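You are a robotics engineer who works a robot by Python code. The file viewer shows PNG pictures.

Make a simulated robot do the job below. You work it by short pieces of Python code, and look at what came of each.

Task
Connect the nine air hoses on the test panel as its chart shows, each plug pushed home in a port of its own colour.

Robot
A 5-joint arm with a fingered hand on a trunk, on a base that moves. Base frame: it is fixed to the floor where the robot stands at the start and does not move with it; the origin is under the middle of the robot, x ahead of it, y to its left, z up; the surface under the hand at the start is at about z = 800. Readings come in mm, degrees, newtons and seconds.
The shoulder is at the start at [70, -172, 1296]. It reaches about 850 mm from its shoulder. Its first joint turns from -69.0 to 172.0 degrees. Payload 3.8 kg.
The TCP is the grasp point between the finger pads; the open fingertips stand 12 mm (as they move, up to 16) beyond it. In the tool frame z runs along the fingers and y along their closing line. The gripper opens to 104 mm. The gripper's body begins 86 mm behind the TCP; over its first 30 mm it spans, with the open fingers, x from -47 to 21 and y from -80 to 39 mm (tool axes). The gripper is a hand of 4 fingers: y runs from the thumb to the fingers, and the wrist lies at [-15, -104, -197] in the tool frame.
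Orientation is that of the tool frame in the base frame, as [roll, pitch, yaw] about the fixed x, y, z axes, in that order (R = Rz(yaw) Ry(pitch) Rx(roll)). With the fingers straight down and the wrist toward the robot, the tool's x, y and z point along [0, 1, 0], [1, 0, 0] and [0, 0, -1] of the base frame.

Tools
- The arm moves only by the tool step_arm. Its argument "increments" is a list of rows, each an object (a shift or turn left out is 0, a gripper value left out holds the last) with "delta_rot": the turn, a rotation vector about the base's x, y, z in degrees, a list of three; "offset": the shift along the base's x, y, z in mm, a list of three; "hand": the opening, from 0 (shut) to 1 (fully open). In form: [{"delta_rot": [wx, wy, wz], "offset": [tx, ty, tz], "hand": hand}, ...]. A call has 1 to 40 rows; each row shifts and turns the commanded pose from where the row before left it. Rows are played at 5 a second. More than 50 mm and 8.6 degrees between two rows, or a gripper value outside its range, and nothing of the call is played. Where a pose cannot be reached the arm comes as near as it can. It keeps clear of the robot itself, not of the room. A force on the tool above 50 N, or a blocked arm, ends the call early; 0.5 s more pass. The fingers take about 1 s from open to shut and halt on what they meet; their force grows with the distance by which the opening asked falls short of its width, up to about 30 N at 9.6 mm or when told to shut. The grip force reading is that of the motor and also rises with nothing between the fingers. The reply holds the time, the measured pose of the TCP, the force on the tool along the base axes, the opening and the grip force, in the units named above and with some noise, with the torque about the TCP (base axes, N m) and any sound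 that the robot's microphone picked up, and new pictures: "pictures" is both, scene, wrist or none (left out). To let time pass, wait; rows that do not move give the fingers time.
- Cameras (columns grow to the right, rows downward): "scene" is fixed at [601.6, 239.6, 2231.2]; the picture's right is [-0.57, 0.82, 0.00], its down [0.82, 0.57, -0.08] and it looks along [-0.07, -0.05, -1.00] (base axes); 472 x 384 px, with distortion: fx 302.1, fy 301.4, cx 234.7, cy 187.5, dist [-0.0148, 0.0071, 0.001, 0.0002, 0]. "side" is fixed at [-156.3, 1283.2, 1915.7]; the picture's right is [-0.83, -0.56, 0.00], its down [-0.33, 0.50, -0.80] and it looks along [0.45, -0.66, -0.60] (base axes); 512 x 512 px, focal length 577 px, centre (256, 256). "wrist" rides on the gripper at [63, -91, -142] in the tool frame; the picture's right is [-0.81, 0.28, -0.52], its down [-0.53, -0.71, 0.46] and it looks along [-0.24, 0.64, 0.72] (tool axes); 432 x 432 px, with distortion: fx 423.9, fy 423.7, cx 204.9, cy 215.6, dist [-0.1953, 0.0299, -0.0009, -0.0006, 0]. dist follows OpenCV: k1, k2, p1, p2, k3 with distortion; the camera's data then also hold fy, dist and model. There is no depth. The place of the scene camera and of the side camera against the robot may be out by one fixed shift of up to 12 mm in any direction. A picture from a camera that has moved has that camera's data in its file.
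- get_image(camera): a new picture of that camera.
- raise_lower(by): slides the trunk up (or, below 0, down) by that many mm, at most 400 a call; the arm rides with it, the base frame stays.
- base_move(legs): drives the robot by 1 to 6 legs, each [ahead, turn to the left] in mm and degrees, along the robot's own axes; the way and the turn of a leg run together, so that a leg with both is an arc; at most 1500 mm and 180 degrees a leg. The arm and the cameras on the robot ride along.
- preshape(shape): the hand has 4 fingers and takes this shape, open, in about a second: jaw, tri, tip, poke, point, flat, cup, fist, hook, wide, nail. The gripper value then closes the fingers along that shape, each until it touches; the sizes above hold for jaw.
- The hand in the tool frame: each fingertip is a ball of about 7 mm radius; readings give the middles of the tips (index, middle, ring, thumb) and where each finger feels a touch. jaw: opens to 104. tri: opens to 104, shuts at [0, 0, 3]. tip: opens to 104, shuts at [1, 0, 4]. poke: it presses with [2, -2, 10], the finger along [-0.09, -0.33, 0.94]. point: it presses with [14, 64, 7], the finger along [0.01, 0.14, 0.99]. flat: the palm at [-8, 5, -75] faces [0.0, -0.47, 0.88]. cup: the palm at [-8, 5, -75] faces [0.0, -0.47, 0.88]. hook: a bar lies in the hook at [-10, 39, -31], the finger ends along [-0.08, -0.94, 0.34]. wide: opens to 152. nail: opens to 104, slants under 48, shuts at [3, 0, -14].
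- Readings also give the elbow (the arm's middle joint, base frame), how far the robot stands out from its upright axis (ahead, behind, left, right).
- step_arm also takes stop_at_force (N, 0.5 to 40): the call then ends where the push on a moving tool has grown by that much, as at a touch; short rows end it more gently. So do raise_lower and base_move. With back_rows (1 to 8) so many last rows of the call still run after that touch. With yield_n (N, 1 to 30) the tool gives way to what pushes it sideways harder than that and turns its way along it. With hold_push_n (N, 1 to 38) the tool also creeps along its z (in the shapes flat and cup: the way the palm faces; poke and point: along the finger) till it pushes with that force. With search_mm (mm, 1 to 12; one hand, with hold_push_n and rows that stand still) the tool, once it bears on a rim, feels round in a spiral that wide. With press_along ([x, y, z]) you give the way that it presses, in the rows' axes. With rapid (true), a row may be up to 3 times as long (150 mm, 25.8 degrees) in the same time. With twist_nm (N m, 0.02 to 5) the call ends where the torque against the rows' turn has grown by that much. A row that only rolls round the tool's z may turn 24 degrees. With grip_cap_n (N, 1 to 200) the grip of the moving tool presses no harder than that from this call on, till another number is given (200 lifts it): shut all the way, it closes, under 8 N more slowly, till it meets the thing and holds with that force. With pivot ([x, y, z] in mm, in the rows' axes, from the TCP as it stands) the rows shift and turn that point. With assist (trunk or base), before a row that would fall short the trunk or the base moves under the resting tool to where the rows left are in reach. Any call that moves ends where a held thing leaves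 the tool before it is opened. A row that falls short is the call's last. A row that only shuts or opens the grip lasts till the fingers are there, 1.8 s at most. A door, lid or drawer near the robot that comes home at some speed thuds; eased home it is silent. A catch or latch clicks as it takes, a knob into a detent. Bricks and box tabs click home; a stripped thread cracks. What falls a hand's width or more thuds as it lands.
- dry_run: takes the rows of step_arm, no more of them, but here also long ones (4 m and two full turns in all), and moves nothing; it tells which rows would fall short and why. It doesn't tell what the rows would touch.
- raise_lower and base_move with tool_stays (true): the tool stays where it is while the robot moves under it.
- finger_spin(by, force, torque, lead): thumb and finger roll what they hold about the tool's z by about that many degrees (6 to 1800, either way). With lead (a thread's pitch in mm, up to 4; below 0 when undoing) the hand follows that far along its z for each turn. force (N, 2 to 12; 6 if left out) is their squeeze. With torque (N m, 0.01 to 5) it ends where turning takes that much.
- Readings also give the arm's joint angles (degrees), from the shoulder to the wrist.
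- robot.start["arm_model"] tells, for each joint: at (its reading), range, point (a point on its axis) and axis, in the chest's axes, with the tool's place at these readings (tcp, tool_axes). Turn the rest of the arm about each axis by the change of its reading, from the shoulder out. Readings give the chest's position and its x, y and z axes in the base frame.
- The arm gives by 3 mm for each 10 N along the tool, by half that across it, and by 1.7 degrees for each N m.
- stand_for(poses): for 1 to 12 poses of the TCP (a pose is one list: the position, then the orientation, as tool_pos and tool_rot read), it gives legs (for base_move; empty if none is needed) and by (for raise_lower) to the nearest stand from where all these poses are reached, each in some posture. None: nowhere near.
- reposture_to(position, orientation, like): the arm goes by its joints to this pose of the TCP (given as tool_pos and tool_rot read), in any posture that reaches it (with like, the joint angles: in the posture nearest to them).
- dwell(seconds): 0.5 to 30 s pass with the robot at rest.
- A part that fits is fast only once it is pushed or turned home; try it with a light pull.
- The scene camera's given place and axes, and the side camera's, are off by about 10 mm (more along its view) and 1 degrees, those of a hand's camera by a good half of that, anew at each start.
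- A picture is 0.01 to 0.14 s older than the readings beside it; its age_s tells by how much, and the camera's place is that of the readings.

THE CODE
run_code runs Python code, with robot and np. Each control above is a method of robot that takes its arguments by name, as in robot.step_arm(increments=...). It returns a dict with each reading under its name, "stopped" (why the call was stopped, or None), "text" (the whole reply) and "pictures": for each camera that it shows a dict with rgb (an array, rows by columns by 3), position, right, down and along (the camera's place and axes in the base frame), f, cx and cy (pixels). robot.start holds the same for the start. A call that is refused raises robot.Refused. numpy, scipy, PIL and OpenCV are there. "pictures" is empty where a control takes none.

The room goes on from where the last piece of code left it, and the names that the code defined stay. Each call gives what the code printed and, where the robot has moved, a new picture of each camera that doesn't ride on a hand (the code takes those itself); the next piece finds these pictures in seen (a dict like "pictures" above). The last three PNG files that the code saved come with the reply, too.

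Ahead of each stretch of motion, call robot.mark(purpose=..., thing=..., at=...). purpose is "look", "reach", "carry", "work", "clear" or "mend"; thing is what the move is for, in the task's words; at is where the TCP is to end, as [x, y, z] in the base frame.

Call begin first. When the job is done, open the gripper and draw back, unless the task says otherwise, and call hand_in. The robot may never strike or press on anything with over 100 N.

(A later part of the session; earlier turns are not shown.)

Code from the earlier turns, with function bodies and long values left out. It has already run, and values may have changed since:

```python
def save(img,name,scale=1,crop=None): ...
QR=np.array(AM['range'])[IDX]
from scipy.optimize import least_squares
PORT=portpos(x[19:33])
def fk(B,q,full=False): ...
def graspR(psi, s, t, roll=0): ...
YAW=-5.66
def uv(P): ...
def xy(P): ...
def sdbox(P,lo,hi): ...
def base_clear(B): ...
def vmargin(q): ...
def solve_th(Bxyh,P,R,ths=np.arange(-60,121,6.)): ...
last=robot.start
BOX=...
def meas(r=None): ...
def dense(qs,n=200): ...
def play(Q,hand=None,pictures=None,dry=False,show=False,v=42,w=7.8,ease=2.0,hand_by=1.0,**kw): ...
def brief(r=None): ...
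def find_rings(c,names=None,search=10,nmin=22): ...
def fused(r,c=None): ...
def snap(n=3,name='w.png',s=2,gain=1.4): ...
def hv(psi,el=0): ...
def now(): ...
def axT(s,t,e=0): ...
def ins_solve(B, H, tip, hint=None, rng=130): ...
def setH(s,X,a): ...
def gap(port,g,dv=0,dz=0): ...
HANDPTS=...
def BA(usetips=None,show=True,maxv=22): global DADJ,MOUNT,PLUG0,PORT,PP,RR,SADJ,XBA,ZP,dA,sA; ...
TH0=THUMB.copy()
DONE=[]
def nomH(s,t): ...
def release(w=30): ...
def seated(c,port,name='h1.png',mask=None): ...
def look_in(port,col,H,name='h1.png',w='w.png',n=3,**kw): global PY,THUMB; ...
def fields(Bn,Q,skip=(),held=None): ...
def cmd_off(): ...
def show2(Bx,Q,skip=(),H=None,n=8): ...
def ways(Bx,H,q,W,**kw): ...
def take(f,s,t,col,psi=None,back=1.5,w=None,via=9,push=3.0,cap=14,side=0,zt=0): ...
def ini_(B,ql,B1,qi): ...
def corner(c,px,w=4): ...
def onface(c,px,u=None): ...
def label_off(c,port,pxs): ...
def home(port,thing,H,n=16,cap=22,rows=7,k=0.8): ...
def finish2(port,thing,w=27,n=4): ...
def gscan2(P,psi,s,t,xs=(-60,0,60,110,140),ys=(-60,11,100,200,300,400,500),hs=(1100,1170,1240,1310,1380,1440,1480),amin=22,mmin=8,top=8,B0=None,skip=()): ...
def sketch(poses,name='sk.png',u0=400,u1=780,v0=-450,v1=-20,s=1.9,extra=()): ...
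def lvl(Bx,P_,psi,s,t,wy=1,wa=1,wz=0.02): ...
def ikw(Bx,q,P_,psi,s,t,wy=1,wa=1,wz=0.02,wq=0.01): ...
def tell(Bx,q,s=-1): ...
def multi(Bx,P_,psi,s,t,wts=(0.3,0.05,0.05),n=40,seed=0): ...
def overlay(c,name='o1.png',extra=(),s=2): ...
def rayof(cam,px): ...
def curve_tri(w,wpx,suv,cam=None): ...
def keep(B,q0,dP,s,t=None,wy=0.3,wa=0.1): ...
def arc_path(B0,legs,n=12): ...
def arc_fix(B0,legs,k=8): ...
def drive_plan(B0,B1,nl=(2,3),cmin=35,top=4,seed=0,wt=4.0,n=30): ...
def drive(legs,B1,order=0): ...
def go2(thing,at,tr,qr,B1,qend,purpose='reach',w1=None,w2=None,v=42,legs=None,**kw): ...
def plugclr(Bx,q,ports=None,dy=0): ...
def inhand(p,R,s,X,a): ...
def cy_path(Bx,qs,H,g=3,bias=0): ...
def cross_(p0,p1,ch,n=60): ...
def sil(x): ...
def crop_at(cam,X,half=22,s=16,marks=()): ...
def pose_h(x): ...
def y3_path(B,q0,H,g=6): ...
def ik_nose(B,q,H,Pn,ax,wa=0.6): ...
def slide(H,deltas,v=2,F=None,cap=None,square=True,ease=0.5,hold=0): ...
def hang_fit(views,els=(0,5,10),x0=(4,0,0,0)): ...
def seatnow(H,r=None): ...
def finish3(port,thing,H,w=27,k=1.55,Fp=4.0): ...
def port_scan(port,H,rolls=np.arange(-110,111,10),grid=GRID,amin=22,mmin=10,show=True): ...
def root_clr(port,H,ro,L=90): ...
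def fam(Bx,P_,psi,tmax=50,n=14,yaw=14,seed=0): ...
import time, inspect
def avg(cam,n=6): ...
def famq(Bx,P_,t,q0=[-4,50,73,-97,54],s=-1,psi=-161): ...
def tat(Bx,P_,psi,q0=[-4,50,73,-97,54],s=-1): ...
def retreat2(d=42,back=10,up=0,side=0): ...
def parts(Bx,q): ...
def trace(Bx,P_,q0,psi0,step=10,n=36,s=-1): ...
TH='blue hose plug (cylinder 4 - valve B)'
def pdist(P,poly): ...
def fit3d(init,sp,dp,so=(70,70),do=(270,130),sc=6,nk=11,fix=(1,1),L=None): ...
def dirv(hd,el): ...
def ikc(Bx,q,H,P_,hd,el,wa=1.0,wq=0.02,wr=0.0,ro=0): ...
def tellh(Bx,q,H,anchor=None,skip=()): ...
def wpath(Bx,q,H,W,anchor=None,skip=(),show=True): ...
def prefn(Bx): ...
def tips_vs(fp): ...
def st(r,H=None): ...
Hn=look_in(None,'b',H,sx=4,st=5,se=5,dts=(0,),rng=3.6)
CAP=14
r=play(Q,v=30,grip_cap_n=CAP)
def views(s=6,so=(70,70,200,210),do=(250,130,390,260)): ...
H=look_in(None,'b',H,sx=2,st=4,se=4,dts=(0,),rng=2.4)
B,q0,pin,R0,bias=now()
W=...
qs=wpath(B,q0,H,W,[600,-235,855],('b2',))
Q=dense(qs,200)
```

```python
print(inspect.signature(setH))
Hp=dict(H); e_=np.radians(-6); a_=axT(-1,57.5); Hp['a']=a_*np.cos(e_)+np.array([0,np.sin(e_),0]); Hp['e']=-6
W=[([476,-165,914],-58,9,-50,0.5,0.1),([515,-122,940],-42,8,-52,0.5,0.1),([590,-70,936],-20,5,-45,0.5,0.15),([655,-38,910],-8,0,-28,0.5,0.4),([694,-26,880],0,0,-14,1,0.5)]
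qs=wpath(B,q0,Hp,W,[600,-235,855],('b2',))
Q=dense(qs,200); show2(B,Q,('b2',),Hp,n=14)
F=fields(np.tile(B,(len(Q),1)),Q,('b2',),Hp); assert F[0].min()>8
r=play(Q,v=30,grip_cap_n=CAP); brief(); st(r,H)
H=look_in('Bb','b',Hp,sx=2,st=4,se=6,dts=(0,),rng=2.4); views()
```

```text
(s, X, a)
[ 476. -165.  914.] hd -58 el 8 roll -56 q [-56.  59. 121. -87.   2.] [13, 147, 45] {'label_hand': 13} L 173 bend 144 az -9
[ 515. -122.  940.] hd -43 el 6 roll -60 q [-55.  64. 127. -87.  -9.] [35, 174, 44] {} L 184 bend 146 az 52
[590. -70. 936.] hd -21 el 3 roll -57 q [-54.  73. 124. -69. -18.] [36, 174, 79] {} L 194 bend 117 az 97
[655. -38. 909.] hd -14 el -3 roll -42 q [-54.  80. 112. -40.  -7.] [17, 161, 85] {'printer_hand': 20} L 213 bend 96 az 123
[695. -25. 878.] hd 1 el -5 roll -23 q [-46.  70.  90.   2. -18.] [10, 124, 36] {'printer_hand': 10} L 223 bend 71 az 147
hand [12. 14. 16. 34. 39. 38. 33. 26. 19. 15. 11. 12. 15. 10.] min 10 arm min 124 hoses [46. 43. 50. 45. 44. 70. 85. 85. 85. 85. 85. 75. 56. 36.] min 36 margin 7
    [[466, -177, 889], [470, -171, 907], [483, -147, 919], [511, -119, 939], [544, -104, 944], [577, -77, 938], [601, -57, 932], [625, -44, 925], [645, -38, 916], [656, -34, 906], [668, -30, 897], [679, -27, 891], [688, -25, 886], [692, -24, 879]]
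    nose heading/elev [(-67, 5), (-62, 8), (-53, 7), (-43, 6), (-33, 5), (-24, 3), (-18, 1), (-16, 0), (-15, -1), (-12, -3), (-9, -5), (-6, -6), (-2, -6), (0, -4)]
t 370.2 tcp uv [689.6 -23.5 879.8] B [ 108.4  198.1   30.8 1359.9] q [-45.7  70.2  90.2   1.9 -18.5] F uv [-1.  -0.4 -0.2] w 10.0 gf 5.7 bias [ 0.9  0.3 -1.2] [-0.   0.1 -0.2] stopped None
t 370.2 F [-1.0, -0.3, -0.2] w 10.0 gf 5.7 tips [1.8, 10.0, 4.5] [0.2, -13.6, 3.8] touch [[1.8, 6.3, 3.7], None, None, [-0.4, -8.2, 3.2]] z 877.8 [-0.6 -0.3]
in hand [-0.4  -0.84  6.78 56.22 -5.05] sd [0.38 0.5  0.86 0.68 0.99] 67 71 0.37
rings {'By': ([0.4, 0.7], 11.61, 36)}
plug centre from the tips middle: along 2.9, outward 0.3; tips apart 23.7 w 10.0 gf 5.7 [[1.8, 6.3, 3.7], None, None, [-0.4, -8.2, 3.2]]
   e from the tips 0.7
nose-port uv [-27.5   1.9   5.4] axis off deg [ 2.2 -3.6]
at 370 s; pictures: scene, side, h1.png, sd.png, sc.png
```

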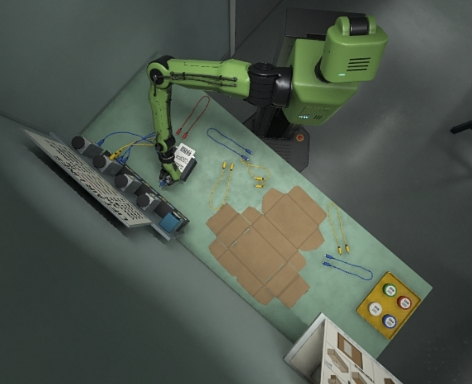

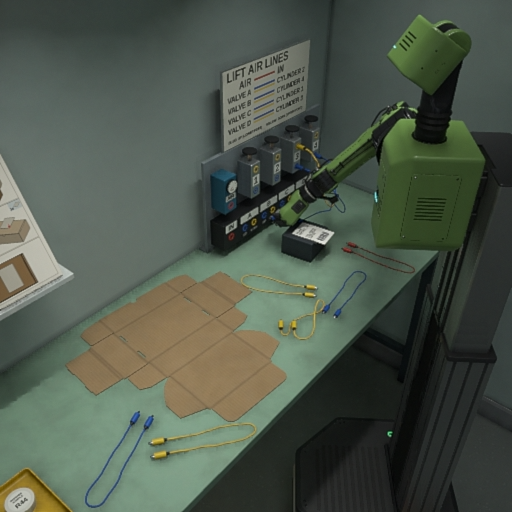

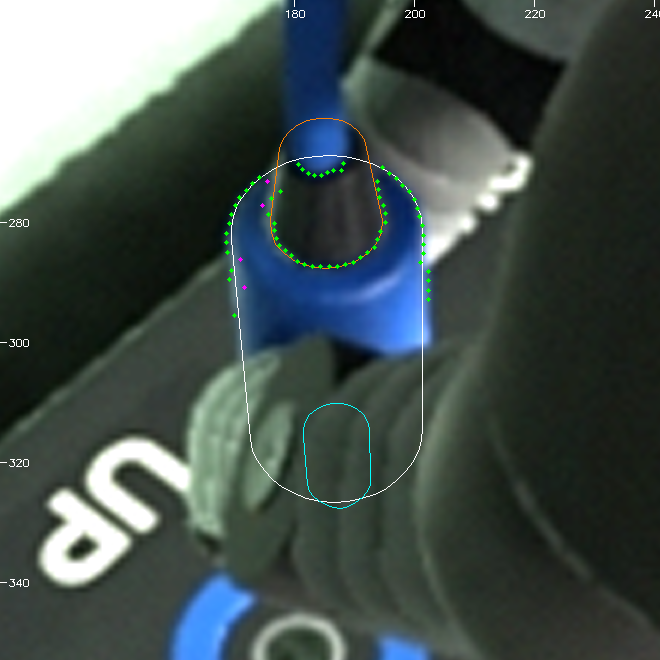

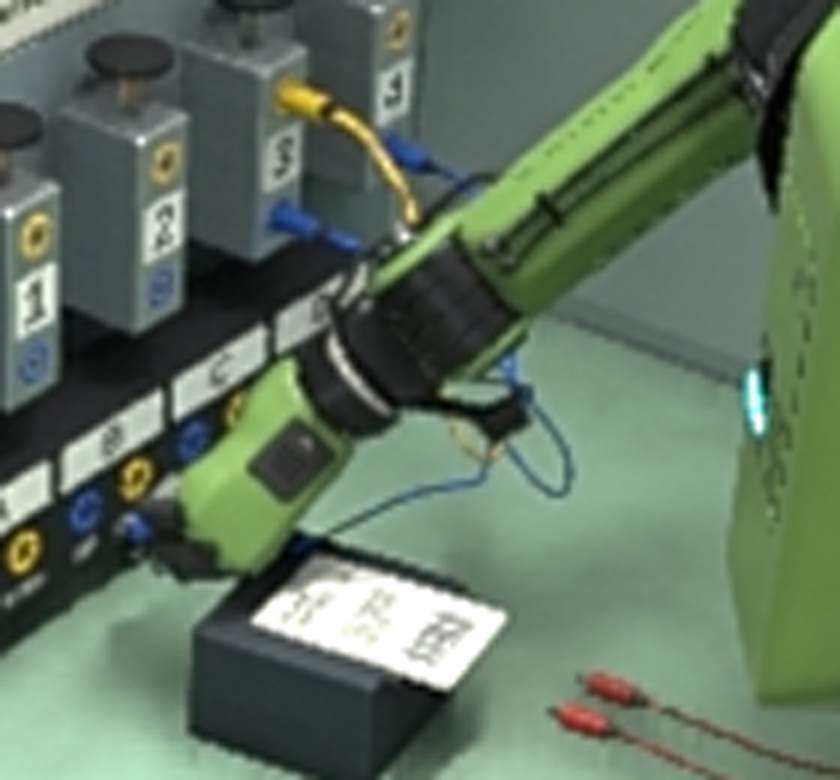

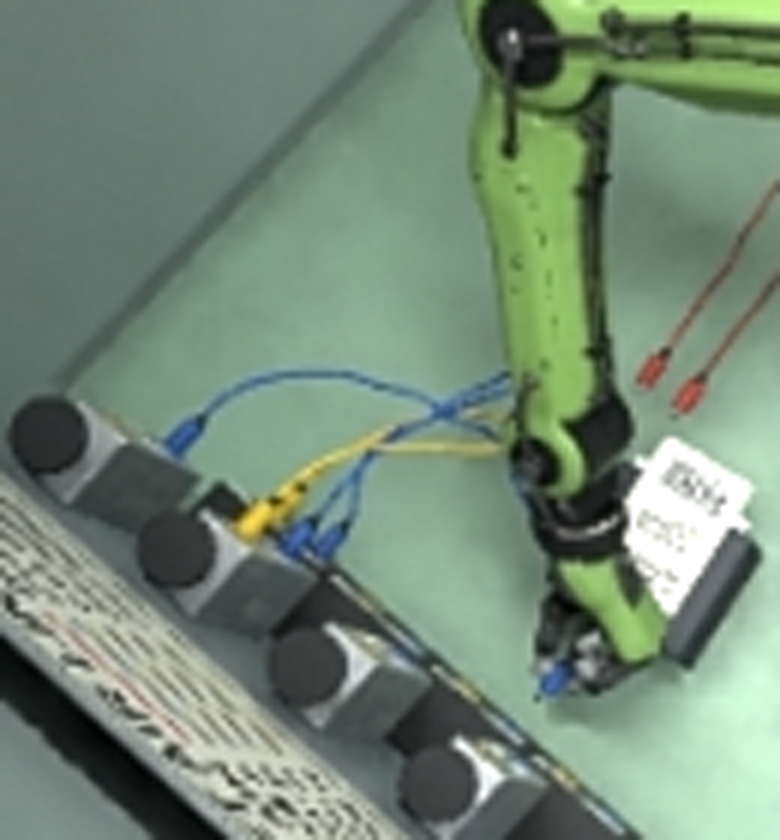

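```python
c=snap(4,gain=1.5); B,q0,pin,R0,bias=now()
print({k:(uv(v['X']-PORT[k]).round(1).tolist(),v['n']) for k,v in find_rings(c).items()})
for g in (12,6,0,-9):
    print(g,[(round(o[0]),o[1].round(0)) for o in ins_solve(B,H,gap('Bb',g),hint=-12)])
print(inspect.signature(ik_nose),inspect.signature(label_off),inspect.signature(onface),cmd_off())
q=q0
for g in (14,6,0,-9):
    q=ik_nose(B,q,H,gap('Bb',g),hv(YAW)); print(tellh(B,q,H,None,('b2',)),plugclr(B,q))
```

```text
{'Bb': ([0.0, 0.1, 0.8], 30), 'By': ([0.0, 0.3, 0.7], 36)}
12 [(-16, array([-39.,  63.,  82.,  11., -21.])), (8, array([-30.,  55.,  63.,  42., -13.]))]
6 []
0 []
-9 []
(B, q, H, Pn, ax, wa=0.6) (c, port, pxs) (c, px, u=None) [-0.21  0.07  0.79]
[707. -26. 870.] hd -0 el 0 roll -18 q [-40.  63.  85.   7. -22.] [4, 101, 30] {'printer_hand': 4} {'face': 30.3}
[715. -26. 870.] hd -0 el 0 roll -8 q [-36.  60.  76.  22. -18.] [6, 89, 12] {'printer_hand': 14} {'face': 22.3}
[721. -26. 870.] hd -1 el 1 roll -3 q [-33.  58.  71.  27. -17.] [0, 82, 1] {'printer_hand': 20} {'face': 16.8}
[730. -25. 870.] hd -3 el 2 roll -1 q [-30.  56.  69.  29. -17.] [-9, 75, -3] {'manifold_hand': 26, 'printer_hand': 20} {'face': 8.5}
at 370 s; pictures: scene, side, w.png
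```

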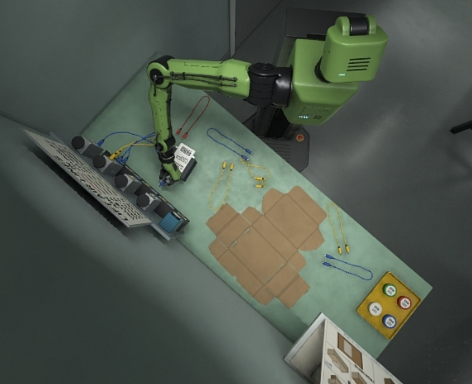

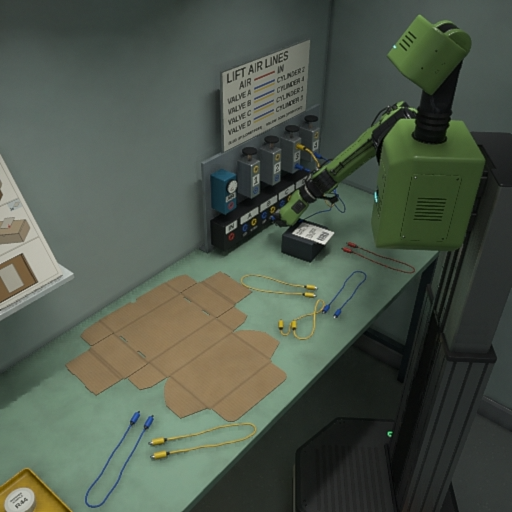

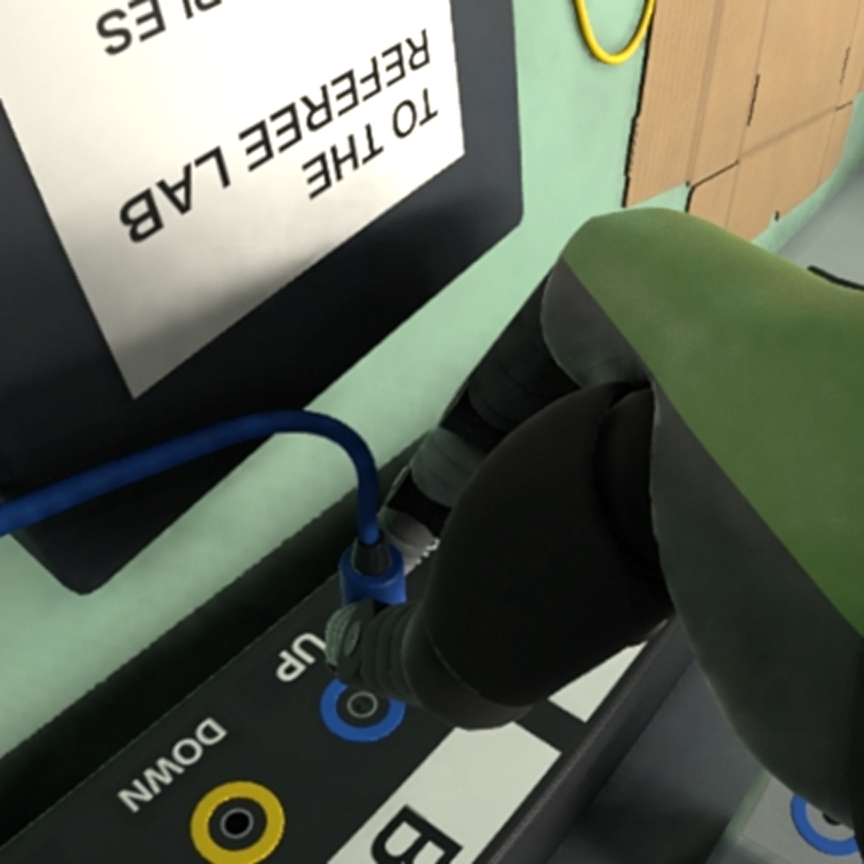

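```python
def ikn(Bx,q,H,N,ro=None,wa=0.6,wr=0.06,ax=None):
    ax=hv(YAW) if ax is None else ax; q0_=np.array(q,float)
    def res_(x):
        p,R=fk(Bx,x)[:2]; return np.r_[(p+R@(H['X']+H['a']*22.3)-N)*2,(R@H['a']-ax)*57*wa,(x-q0_)*0.01,0 if ro is None else (np.degrees(np.arcsin(R[2,1]))-ro)*wr]
    return least_squares(res_,np.clip(q0_,QR[:,0]+5,QR[:,1]-5),bounds=(QR[:,0]+4,QR[:,1]-4)).x
def near(H,port,gs=(14,6),off=(0,0),ro=None,wr=0.15,v=14,dzs=None,go=True):
    B,q0,pin,R0,bias=now(); qs=[q0]
    for i,g in enumerate(gs): qs.append(ikn(B,qs[-1],H,gap(port,g,off[0],off[1]+(dzs[i] if dzs else 0))-bias,ro,wr=wr)); print(tellh(B,qs[-1],H))
    if go: r=play(dense(qs,60),v=v,grip_cap_n=CAP,ease=1.5); brief(); st(r,H)
near(H,'Bb',(16,6),(0.1,0.8),-10,dzs=(2,0))
H=look_in('Bb','b',H,sx=2,st=4,se=4,dts=(0,),rng=2.4)
```

```text
[705. -27. 874.] hd 1 el -1 roll -19 q [-42.  66.  86.   6. -20.] [7, 110, 30] {'printer_hand': 7}
[715. -26. 872.] hd 0 el -0 roll -10 q [-37.  62.  78.  18. -19.] [6, 95, 20] {'printer_hand': 14}
t 371.5 tcp uv [710.6 -24.6 873.3] B [ 108.3  198.    30.8 1359.9] q [-37.   61.5  78.1  18.2 -18.9] F uv [ 0.7 -0.2  0.4] w 9.8 gf 6.3 bias [ 2.  -0.1 -1.4] [ 0.   0.  -0.1] stopped None
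t 371.5 F [0.7, -0.3, 0.4] w 9.8 gf 6.3 tips [1.8, 10.0, 4.5] [0.8, -14.2, 3.0] touch [[1.1, 5.7, 4.2], None, None, [0.2, -8.0, 3.5]] z 871.4 [-0.5  0.7]
in hand [ 0.15 -0.68  5.47 58.33 -0.56] sd [0.4  0.5  0.94 0.44 1.14] 59 64 0.36
rings {'By': ([0.4, -0.1], 11.58, 36)}
plug centre from the tips middle: along 2.1, outward -0.1; tips apart 24.3 w 9.8 gf 6.3 [[1.1, 5.7, 4.2], None, None, [0.2, -8.0, 3.5]]
   e from the tips -1.8
nose-port uv [-8.2  2.2 -0.5] axis off deg [ 4.1 -2.9]
at 373 s; pictures: scene, side, w.png, h1.png
```

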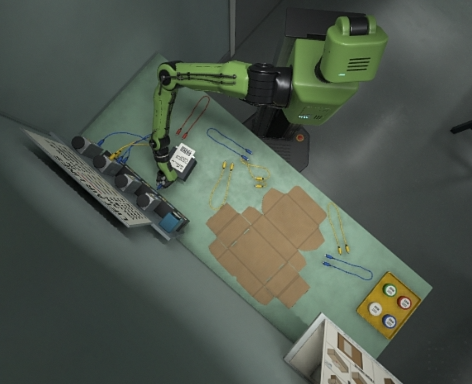

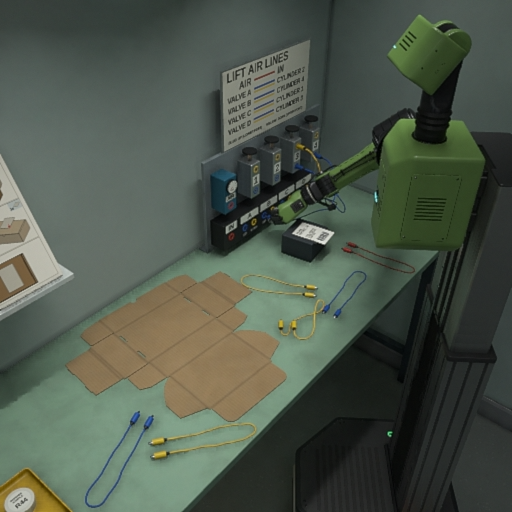

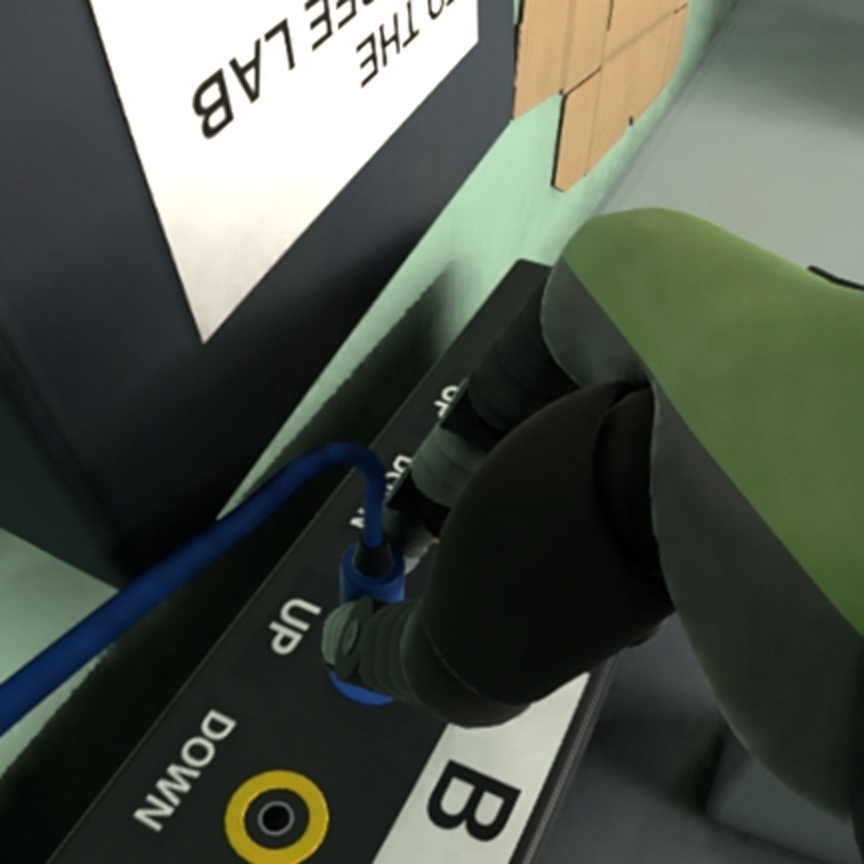

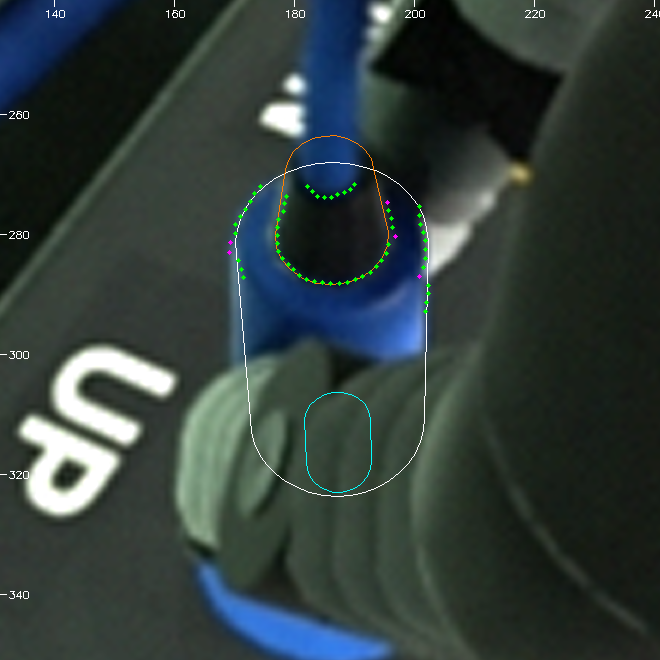

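```python
for i in range(2):
    Hx=look_in('Bb','b',Hp,n=8,sx=2,st=4,se=4,dts=(0,),rng=2.4)
```

```text
in hand [-0.44 -0.47  5.51 60.3   0.75] sd [0.38 0.5  0.92 0.62 1.13] 59 67 0.32
rings {'By': ([0.4, -0.1], 11.58, 36)}
plug centre from the tips middle: along 2.4, outward -0.6; tips apart 24.3 w 9.8 gf 6.3 [[1.1, 5.7, 4.2], None, None, [0.2, -8.0, 3.5]]
   e from the tips -1.9
nose-port uv [-7.9  2.9 -0.9] axis off deg [ 5.  -5.1]
in hand [-0.45 -0.51  5.67 60.55  0.35] sd [0.37 0.5  0.91 0.31 1.13] 60 69 0.3
rings {'By': ([0.4, -0.1], 11.58, 36)}
plug centre from the tips middle: along 2.5, outward -0.6; tips apart 24.3 w 9.8 gf 6.3 [[1.1, 5.7, 4.2], None, None, [0.2, -8.0, 3.5]]
   e from the tips -1.9
nose-port uv [-7.7  2.7 -1. ] axis off deg [ 4.6 -5.3]
at 375 s; pictures: w.png, h1.png
```

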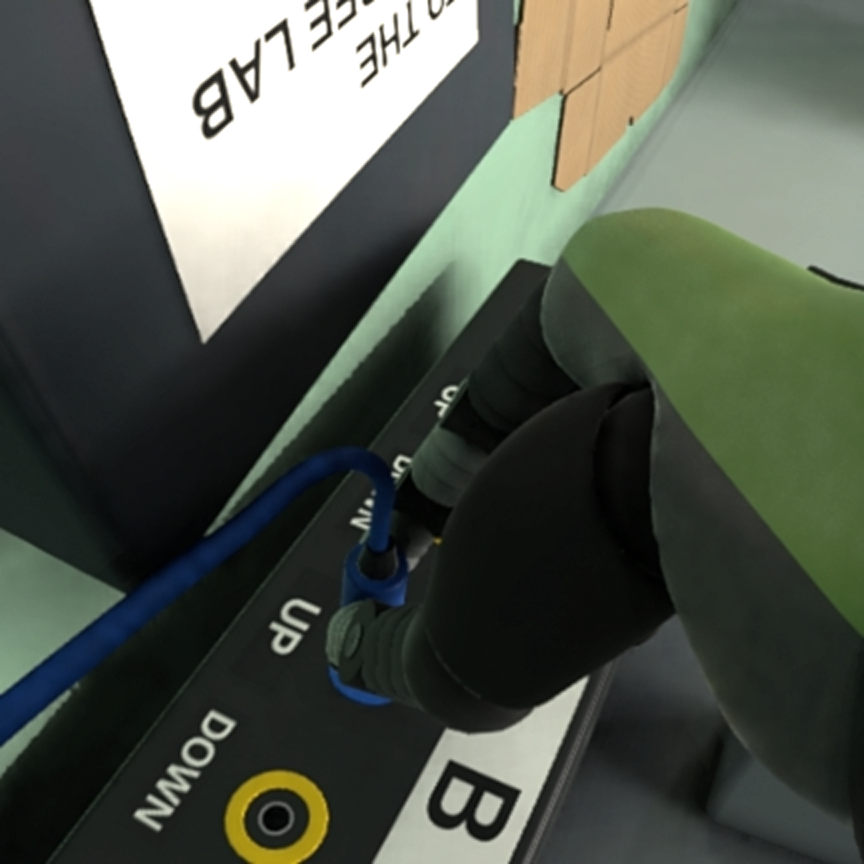

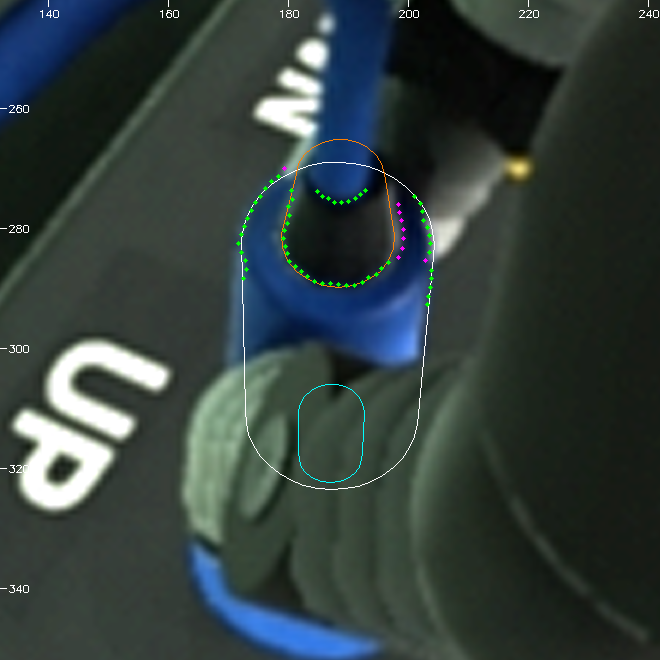

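```python
def withTE(H,t=None,e=None):
    Hn=dict(H); Hn['t']=H['t'] if t is None else t; Hn['e']=H['e'] if e is None else e; e_=np.radians(Hn['e']); Hn['a']=axT(H['s'],Hn['t'])*np.cos(e_)+np.array([0,np.sin(e_),0]); return Hn
def nose_off(port,H):
    p,R=fused(last)[:2]; return uv(p+R@(H['X']+H['a']*22.3)-PORT[port])
def slide2(H,deltas,v=2,F=None,cap=None,ro=None,wr=0.1,ease=0.5,frac=None):
    B,q0,pin,R0,bias=now(); p,R=fk(B,q0)[:2]; N0=p+R@(H['X']+H['a']*22.3); a0=R@H['a']; Qs=[q0]; ro=np.degrees(np.arcsin(R[2,1])) if ro is None else ro
    for i,d in enumerate(deltas):
        f_=1 if frac is None else frac[i]; ax=a0*(1-f_)+hv(YAW)*f_; Qs.append(ikn(B,Qs[-1],H,N0+xy(d),ro,wr=wr,ax=ax/np.linalg.norm(ax)))
    kw={}
    if F: kw['stop_at_force']=F
    if cap: kw['grip_cap_n']=cap
    Q=np.vstack([np.linspace(Qs[i],Qs[i+1],8,endpoint=False) for i in range(len(Qs)-1)]+[Qs[-1][None]])
    r=play(Q,v=v,ease=ease,**kw); brief(); print('   heard',r.get('heard')); st(r,H); return r
H=withTE(Hx,63,0.8); d=nose_off('Bb',H)-[0,0.3,0.2]; print(d)
robot.mark(purpose='work',thing=TH,at=[float(x) for x in gap('Bb',16).round(0)])
r=slide2(H,[(-d[0]-3.5,-d[1],-d[2]),(-d[0]+5,-d[1],-d[2])],v=3,F=5,cap=14,ro=-12)
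print(nose_off('Bb',H)); Hx=look_in('Bb','b',H,n=2,sx=2,st=4,se=4,dts=(0,),rng=2.4)
```

```text
[-6.86  2.44 -2.24]
t 376.7 tcp uv [719.8 -24.4 874.1] B [ 107.9  198.2   30.8 1359.9] q [-34.4  58.3  87.7  -7.6 -36.3] F uv [-1.9  0.9 -0.8] w 11.7 gf 11.5 bias [ 0.4 -0.9  0.4] [-0.2 -0.   0. ] stopped None
   heard None
t 376.7 F [-1.8, 1.1, -0.8] w 11.7 gf 11.5 tips [1.8, 10.0, 4.5] [1.4, -13.9, 1.5] touch [[2.4, 6.3, 4.6], None, None, [2.7, -8.4, 1.7]] z 872.2 [0.9 2.5]
[3.35 0.6  1.52]
in hand [ 1.88 -0.92  5.42 64.1   3.53] sd [0.36 0.5  0.86 0.5  0.94] 69 73 0.33
rings {'By': ([0.0, 0.6], 11.63, 48)}
plug centre from the tips middle: along 2.1, outward 1.3; tips apart 24.1 w 11.7 gf 11.5 [[2.4, 6.3, 4.6], None, None, [2.7, -8.4, 1.7]]
   e from the tips -6.0
nose-port uv [ 1.  -0.1 -0.8] axis off deg [ 2.1 -4. ]
at 377 s; pictures: scene, side, w.png, h1.png
```

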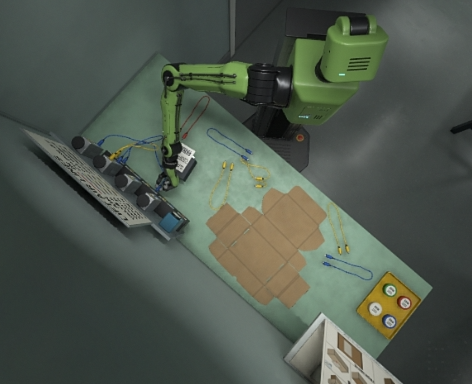

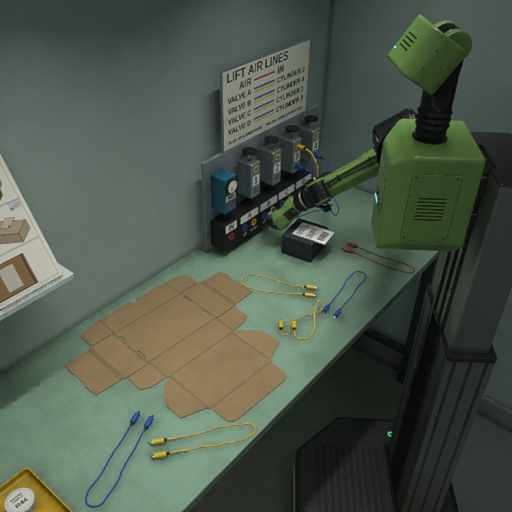

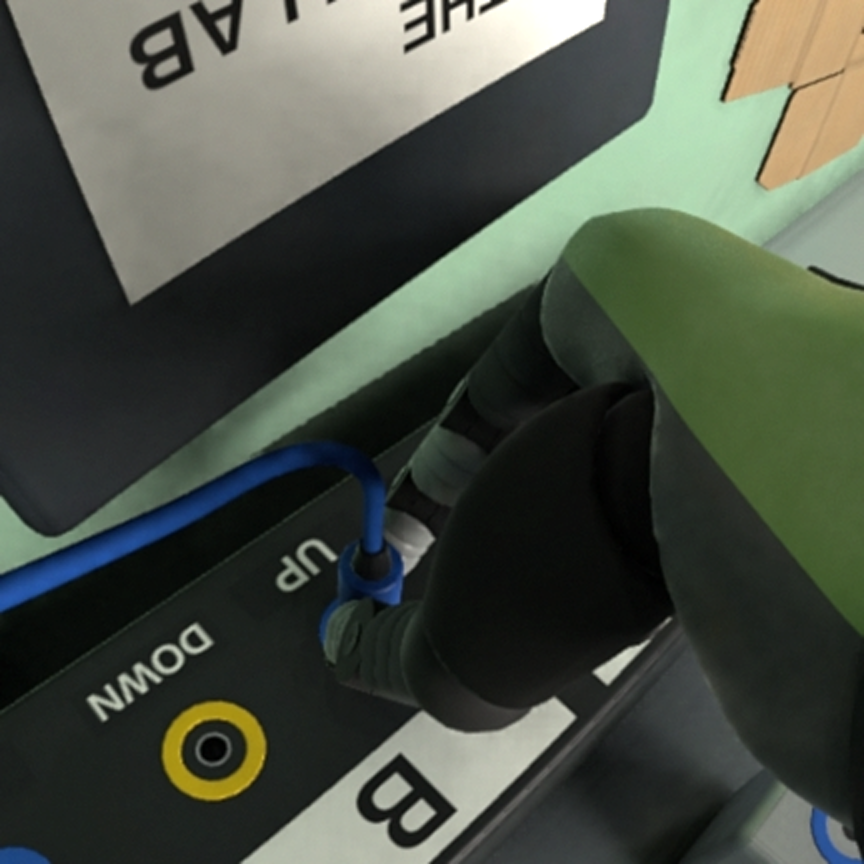

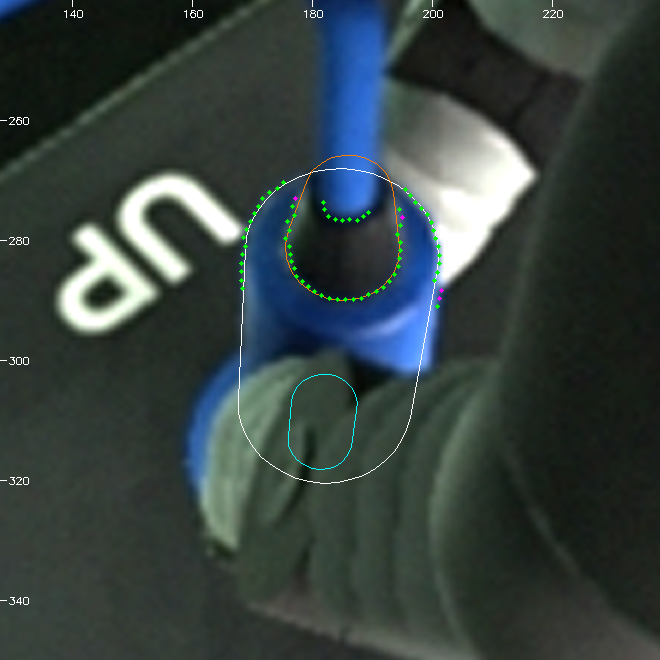

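```python
H=Hx; B,q0,pin,R0,bias=now(); print(tellh(B,q0,H))
r=slide2(H,[(3,0,0.3),(14,0,0.5)],v=2.4,F=19,cap=24,wr=0.3,frac=(0.2,0.4))
print(nose_off('Bb',H)); B,q0,pin,R0,bias=now(); print(tellh(B,q0,H)); c=snap(2,gain=1.6)
```

```text
[723. -26. 871.] hd 2 el -4 roll -30 q [-34.  58.  88.  -8. -36.] [-2, 93, 47] {'printer_hand': 0}
t 378.2 tcp uv [728.  -24.  872.6] B [ 105.7  199.8   30.8 1359.1] q [-31.3  55.9  85.   -6.5 -38.8] F uv [-14.9   0.3   1.6] w 10.3 gf 24.1 bias [-0.1 -2.   2.1] [ 0.2 -0.2 -0. ] stopped None
   heard snap
t 378.2 F [-14.8, 1.8, 1.6] w 10.3 gf 24.1 tips [1.8, 10.0, 4.5] [1.6, -12.0, 1.3] touch [[2.3, 6.9, 3.6], None, None, [1.8, -7.7, 2.1]] z 870.1 [0.3 2.8]
[10.42  0.38 -2.07]
[732. -25. 867.] hd 1 el -2 roll -29 q [-31.  56.  85.  -6. -39.] [-11, 84, 52] {'manifold_hand': 24, 'printer_hand': -3}
at 378 s; pictures: scene, side, w.png
```

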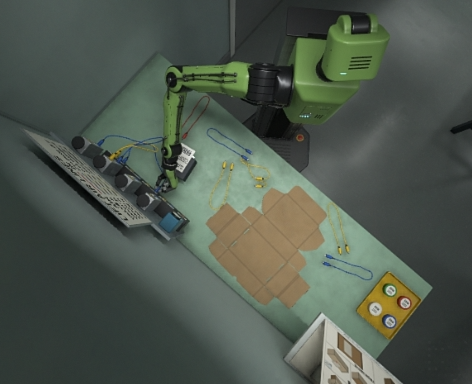

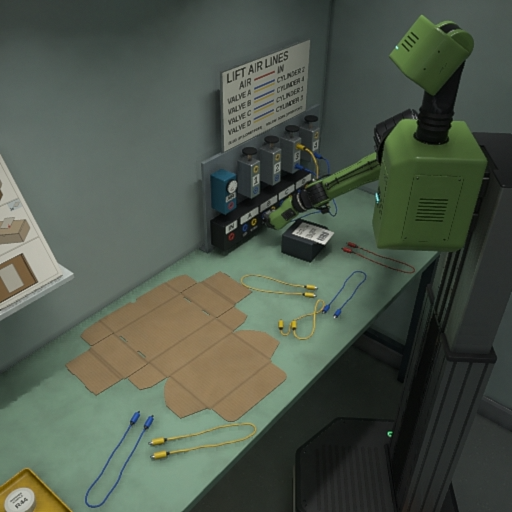

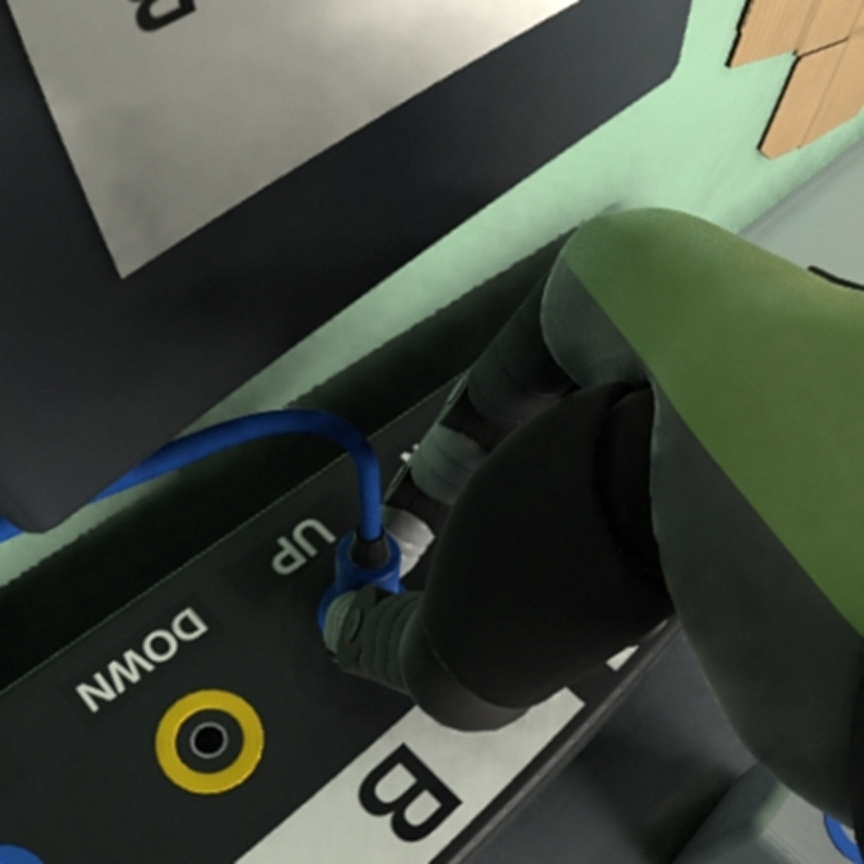

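```python
print(BOX['printer'],BOX['label']); print(HANDPTS.round(0).tolist())
def prclr(Bx,q,bias=0):
    p,R=fk(Bx,q)[:2]; U=uv(p+bias+HANDPTS[:,:3]@R.T); d=sdbox(U,*BOX['printer']) if False else None
    b=np.array(BOX['printer'],float).reshape(-1); return U
U=prclr(B,q0,bias); print(np.c_[U,HANDPTS[:,3]].round(0).tolist())
```

```text
(array([514.77, -86.62, 708.06]), array([640.77,  31.38, 876.06])) (array([487.77, -88.62, 866.06]), array([516.77,  -8.62, 877.06]))
[[8.0, 0.0, -100.0, 16.0], [-32.0, 0.0, -100.0, 16.0], [8.0, -45.0, -120.0, 18.0], [-32.0, -45.0, -120.0, 18.0], [8.0, 22.0, -85.0, 16.0], [-32.0, 22.0, -85.0, 16.0], [63.0, -91.0, -142.0, 20.0], [30.0, -80.0, -148.0, 10.0], [-15.0, -60.0, -140.0, 36.0], [-5.0, -42.0, -75.0, 18.0], [-2.0, -30.0, -35.0, 11.0], [7.0, 34.0, -55.0, 10.0], [4.0, 26.0, -25.0, 9.0], [-10.0, 10.0, -34.0, 9.0], [-27.0, 8.0, -40.0, 9.0], [-29.0, 24.0, -36.0, 9.0], [-11.0, 26.0, -32.0, 9.0], [-30.0, 30.0, -60.0, 11.0]]
[[635.0, -2.0, 904.0, 16.0], [654.0, 15.0, 936.0, 16.0], [616.0, -37.0, 934.0, 18.0], [635.0, -20.0, 965.0, 18.0], [649.0, 13.0, 888.0, 16.0], [668.0, 30.0, 919.0, 16.0], [571.0, -95.0, 922.0, 20.0], [581.0, -70.0, 945.0, 10.0], [609.0, -35.0, 967.0, 36.0], [663.0, -40.0, 925.0, 18.0], [697.0, -40.0, 902.0, 11.0], [677.0, 17.0, 871.0, 10.0], [705.0, 4.0, 866.0, 9.0], [703.0, -2.0, 888.0, 9.0], [705.0, 5.0, 905.0, 9.0], [710.0, 19.0, 897.0, 9.0], [705.0, 12.0, 880.0, 9.0], [689.0, 30.0, 904.0, 11.0]]
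at 378 s; pictures: none, as the robot has not moved
```

```python
def finish4(port,thing,H,w=27,k=1.85,Fp=4.0,ro=None,dz=0):
    Fu=uv(last['ft_force'])[0]; r=slide2(H,[(-(Fp-Fu)/k,0,dz)],v=4,ro=ro,wr=0.3,frac=(0,)); Fu=uv(r['ft_force'])[0]
    if Fu<2.4: r=slide2(H,[(-(Fp-Fu)/k,0,0)],v=2,wr=0.3,frac=(0,)); Fu=uv(r['ft_force'])[0]
    print('pull',round(Fu,1))
    if Fu<2.0: print('PULL TOO LIGHT'); snap(3,gain=1.5); return False
    robot.mark(purpose='clear',thing=thing,at=[float(v) for v in (meas()[0]-meas()[1][:,2]*42).round(0)]); release(w); c=snap(4,gain=1.5)
    try: seated(c,port,mask=TH0+[-6,22])
    except Exception as e: print('seat fit failed',e)
    DONE.append(port); return True
finish4('Bb',TH,H,ro=-26,dz=1.2); views()
```

```text
t 379.3 tcp uv [726.6 -24.1 874.2] B [ 110.7  197.5   30.9 1359.6] q [-33.8  58.6  86.4  -5.7 -34.7] F uv [ 4.3  2.4 -3.7] w 9.7 gf 23.4 bias [-1.8  0.4 -1.6] [ 0.   0.2 -0. ] stopped None
   heard None
t 379.3 F [4.5, 2.0, -3.7] w 9.7 gf 23.4 tips [1.8, 10.0, 4.5] [0.6, -11.6, 2.1] touch [[2.2, 7.7, 4.1], None, None, [1.6, -7.2, 2.8]] z 872.9 [0.7 1.6]
pull 4.3
Bb depth, dv, dz, angles (array([ 9.9, -0.2,  0.4,  0.9, -2.3]), array([0.9, 0.3, 0.3, 0.7, 0.8]), 74, 74)
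at 381 s; pictures: scene, side, h1.png, sd.png, sc.png
```

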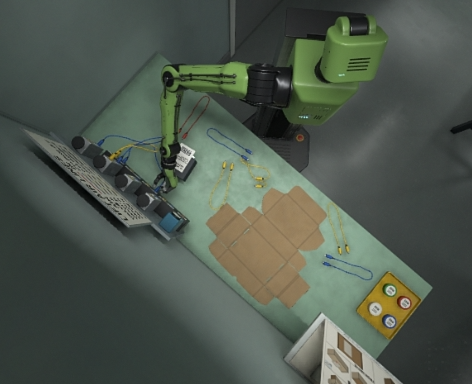

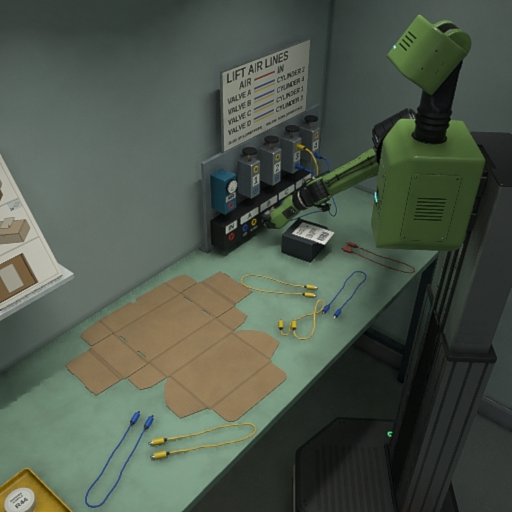

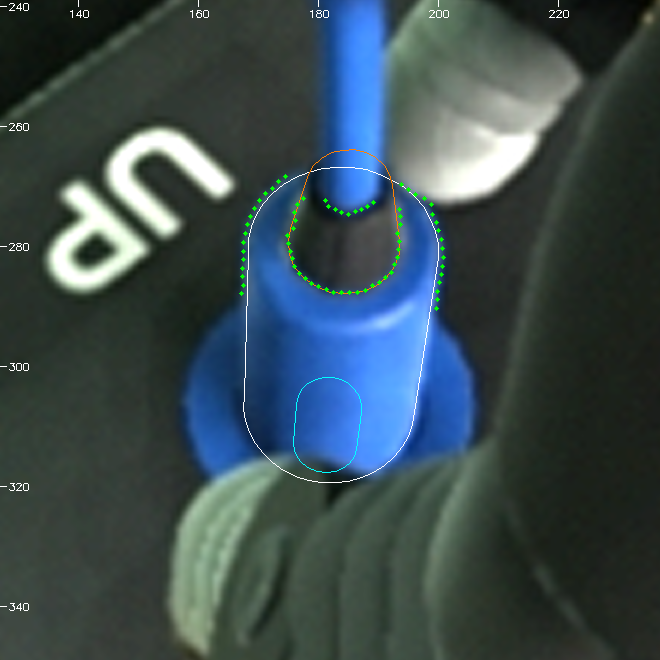

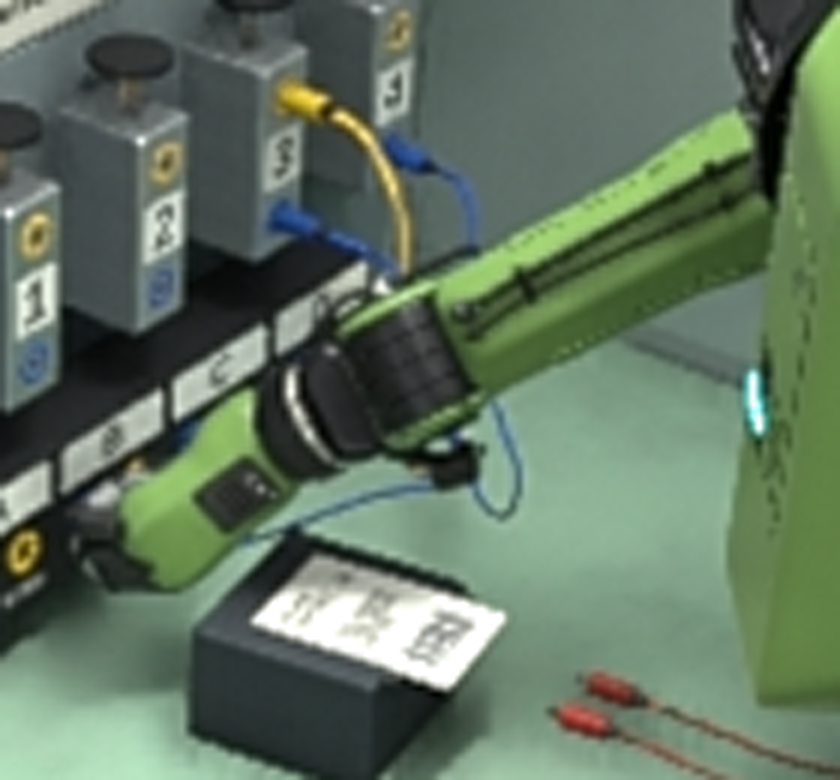

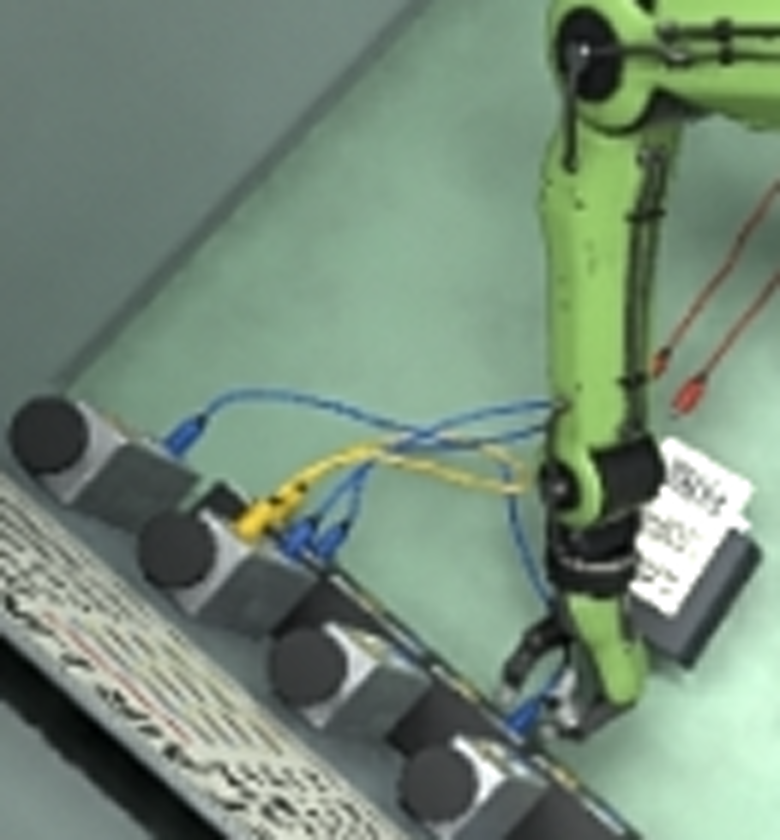

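```python
def gcount(P,psi,s,t,xs=(0,60,110,140),ys=(-60,50,150,250,350,450,550,650,750,900),hs=(1100,1170,1240,1310,1380,1440),amin=22,mmin=8):
    B3=np.array([[x_,y_,h_] for x_ in xs for y_ in ys for h_ in hs],float); Bs,Qs=solve_th(B3,np.array(P,float),graspR(psi,s,t),ths=np.arange(-90,150,6.))
    if not len(Bs): return None
    F=fields(Bs,Qs); m=vmargin(Qs); bc=base_clear(Bs); ok=(F[1]>amin)&(m>mmin)&(bc>25)
    if not ok.any(): return None
    return Bs[ok],Qs[ok]
t0=time.time()
for P_ in ([500,170],[560,200]):
    print(P_)
    for psi in (60,90,120,150,180,-150,-120):
        s_=''
        for t in (56,42,28,12):
            o=gcount(xy(P_+[ZP]),psi,-1,t)
            s_+=' | t%d '%t+('-' if o is None else 'n%d y%.0f..%.0f th%.0f..%.0f'%(len(o[0]),o[0][:,1].min(),o[0][:,1].max(),o[0][:,2].min(),o[0][:,2].max()))
        print('  ',psi,s_)
print(time.time()-t0)
```

```text
[500, 170]
   60  | t56 - | t42 n5 y-60..50 th71..93 | t28 n1 y-60..-60 th101..101 | t12 -
   90  | t56 - | t42 - | t28 - | t12 n1 y450..450 th-17..-17
   120  | t56 - | t42 - | t28 - | t12 n7 y250..650 th-2..12
   150  | t56 - | t42 - | t28 n7 y150..650 th6..26 | t12 n30 y-60..750 th-1..44
   180  | t56 n3 y450..750 th20..34 | t42 n16 y350..750 th9..35 | t28 n37 y50..750 th1..52 | t12 n64 y-60..900 th-9..64
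   -150  | t56 n38 y250..900 th11..63 | t42 n59 y50..900 th0..69 | t28 n81 y-60..900 th-9..75 | t12 n93 y-60..900 th-22..77
   -120  | t56 n69 y50..900 th-3..88 | t42 n88 y-60..900 th-17..86 | t28 n95 y-60..900 th-33..86 | t12 n99 y-60..750 th-48..84
[560, 200]
   60  | t56 - | t42 n5 y-60..150 th73..85 | t28 n2 y-60..-60 th85..91 | t12 -
   90  | t56 - | t42 - | t28 - | t12 -
   120  | t56 - | t42 - | t28 - | t12 n2 y250..450 th8..13
   150  | t56 - | t42 - | t28 n3 y250..650 th17..25 | t12 n22 y150..750 th7..37
   180  | t56 n1 y650..650 th29..29 | t42 n8 y250..750 th18..43 | t28 n29 y50..750 th8..54 | t12 n62 y-60..900 th-2..64
   -150  | t56 n25 y250..750 th18..63 | t42 n46 y250..900 th10..61 | t28 n78 y-60..900 th-1..75 | t12 n99 y-60..900 th-13..78
   -120  | t56 n64 y150..900 th4..86 | t42 n91 y50..900 th-8..84 | t28 n102 y-60..900 th-22..84 | t12 n111 y-60..750 th-36..85
3.6731956005096436
at 381 s; pictures: none, as the robot has not moved
```

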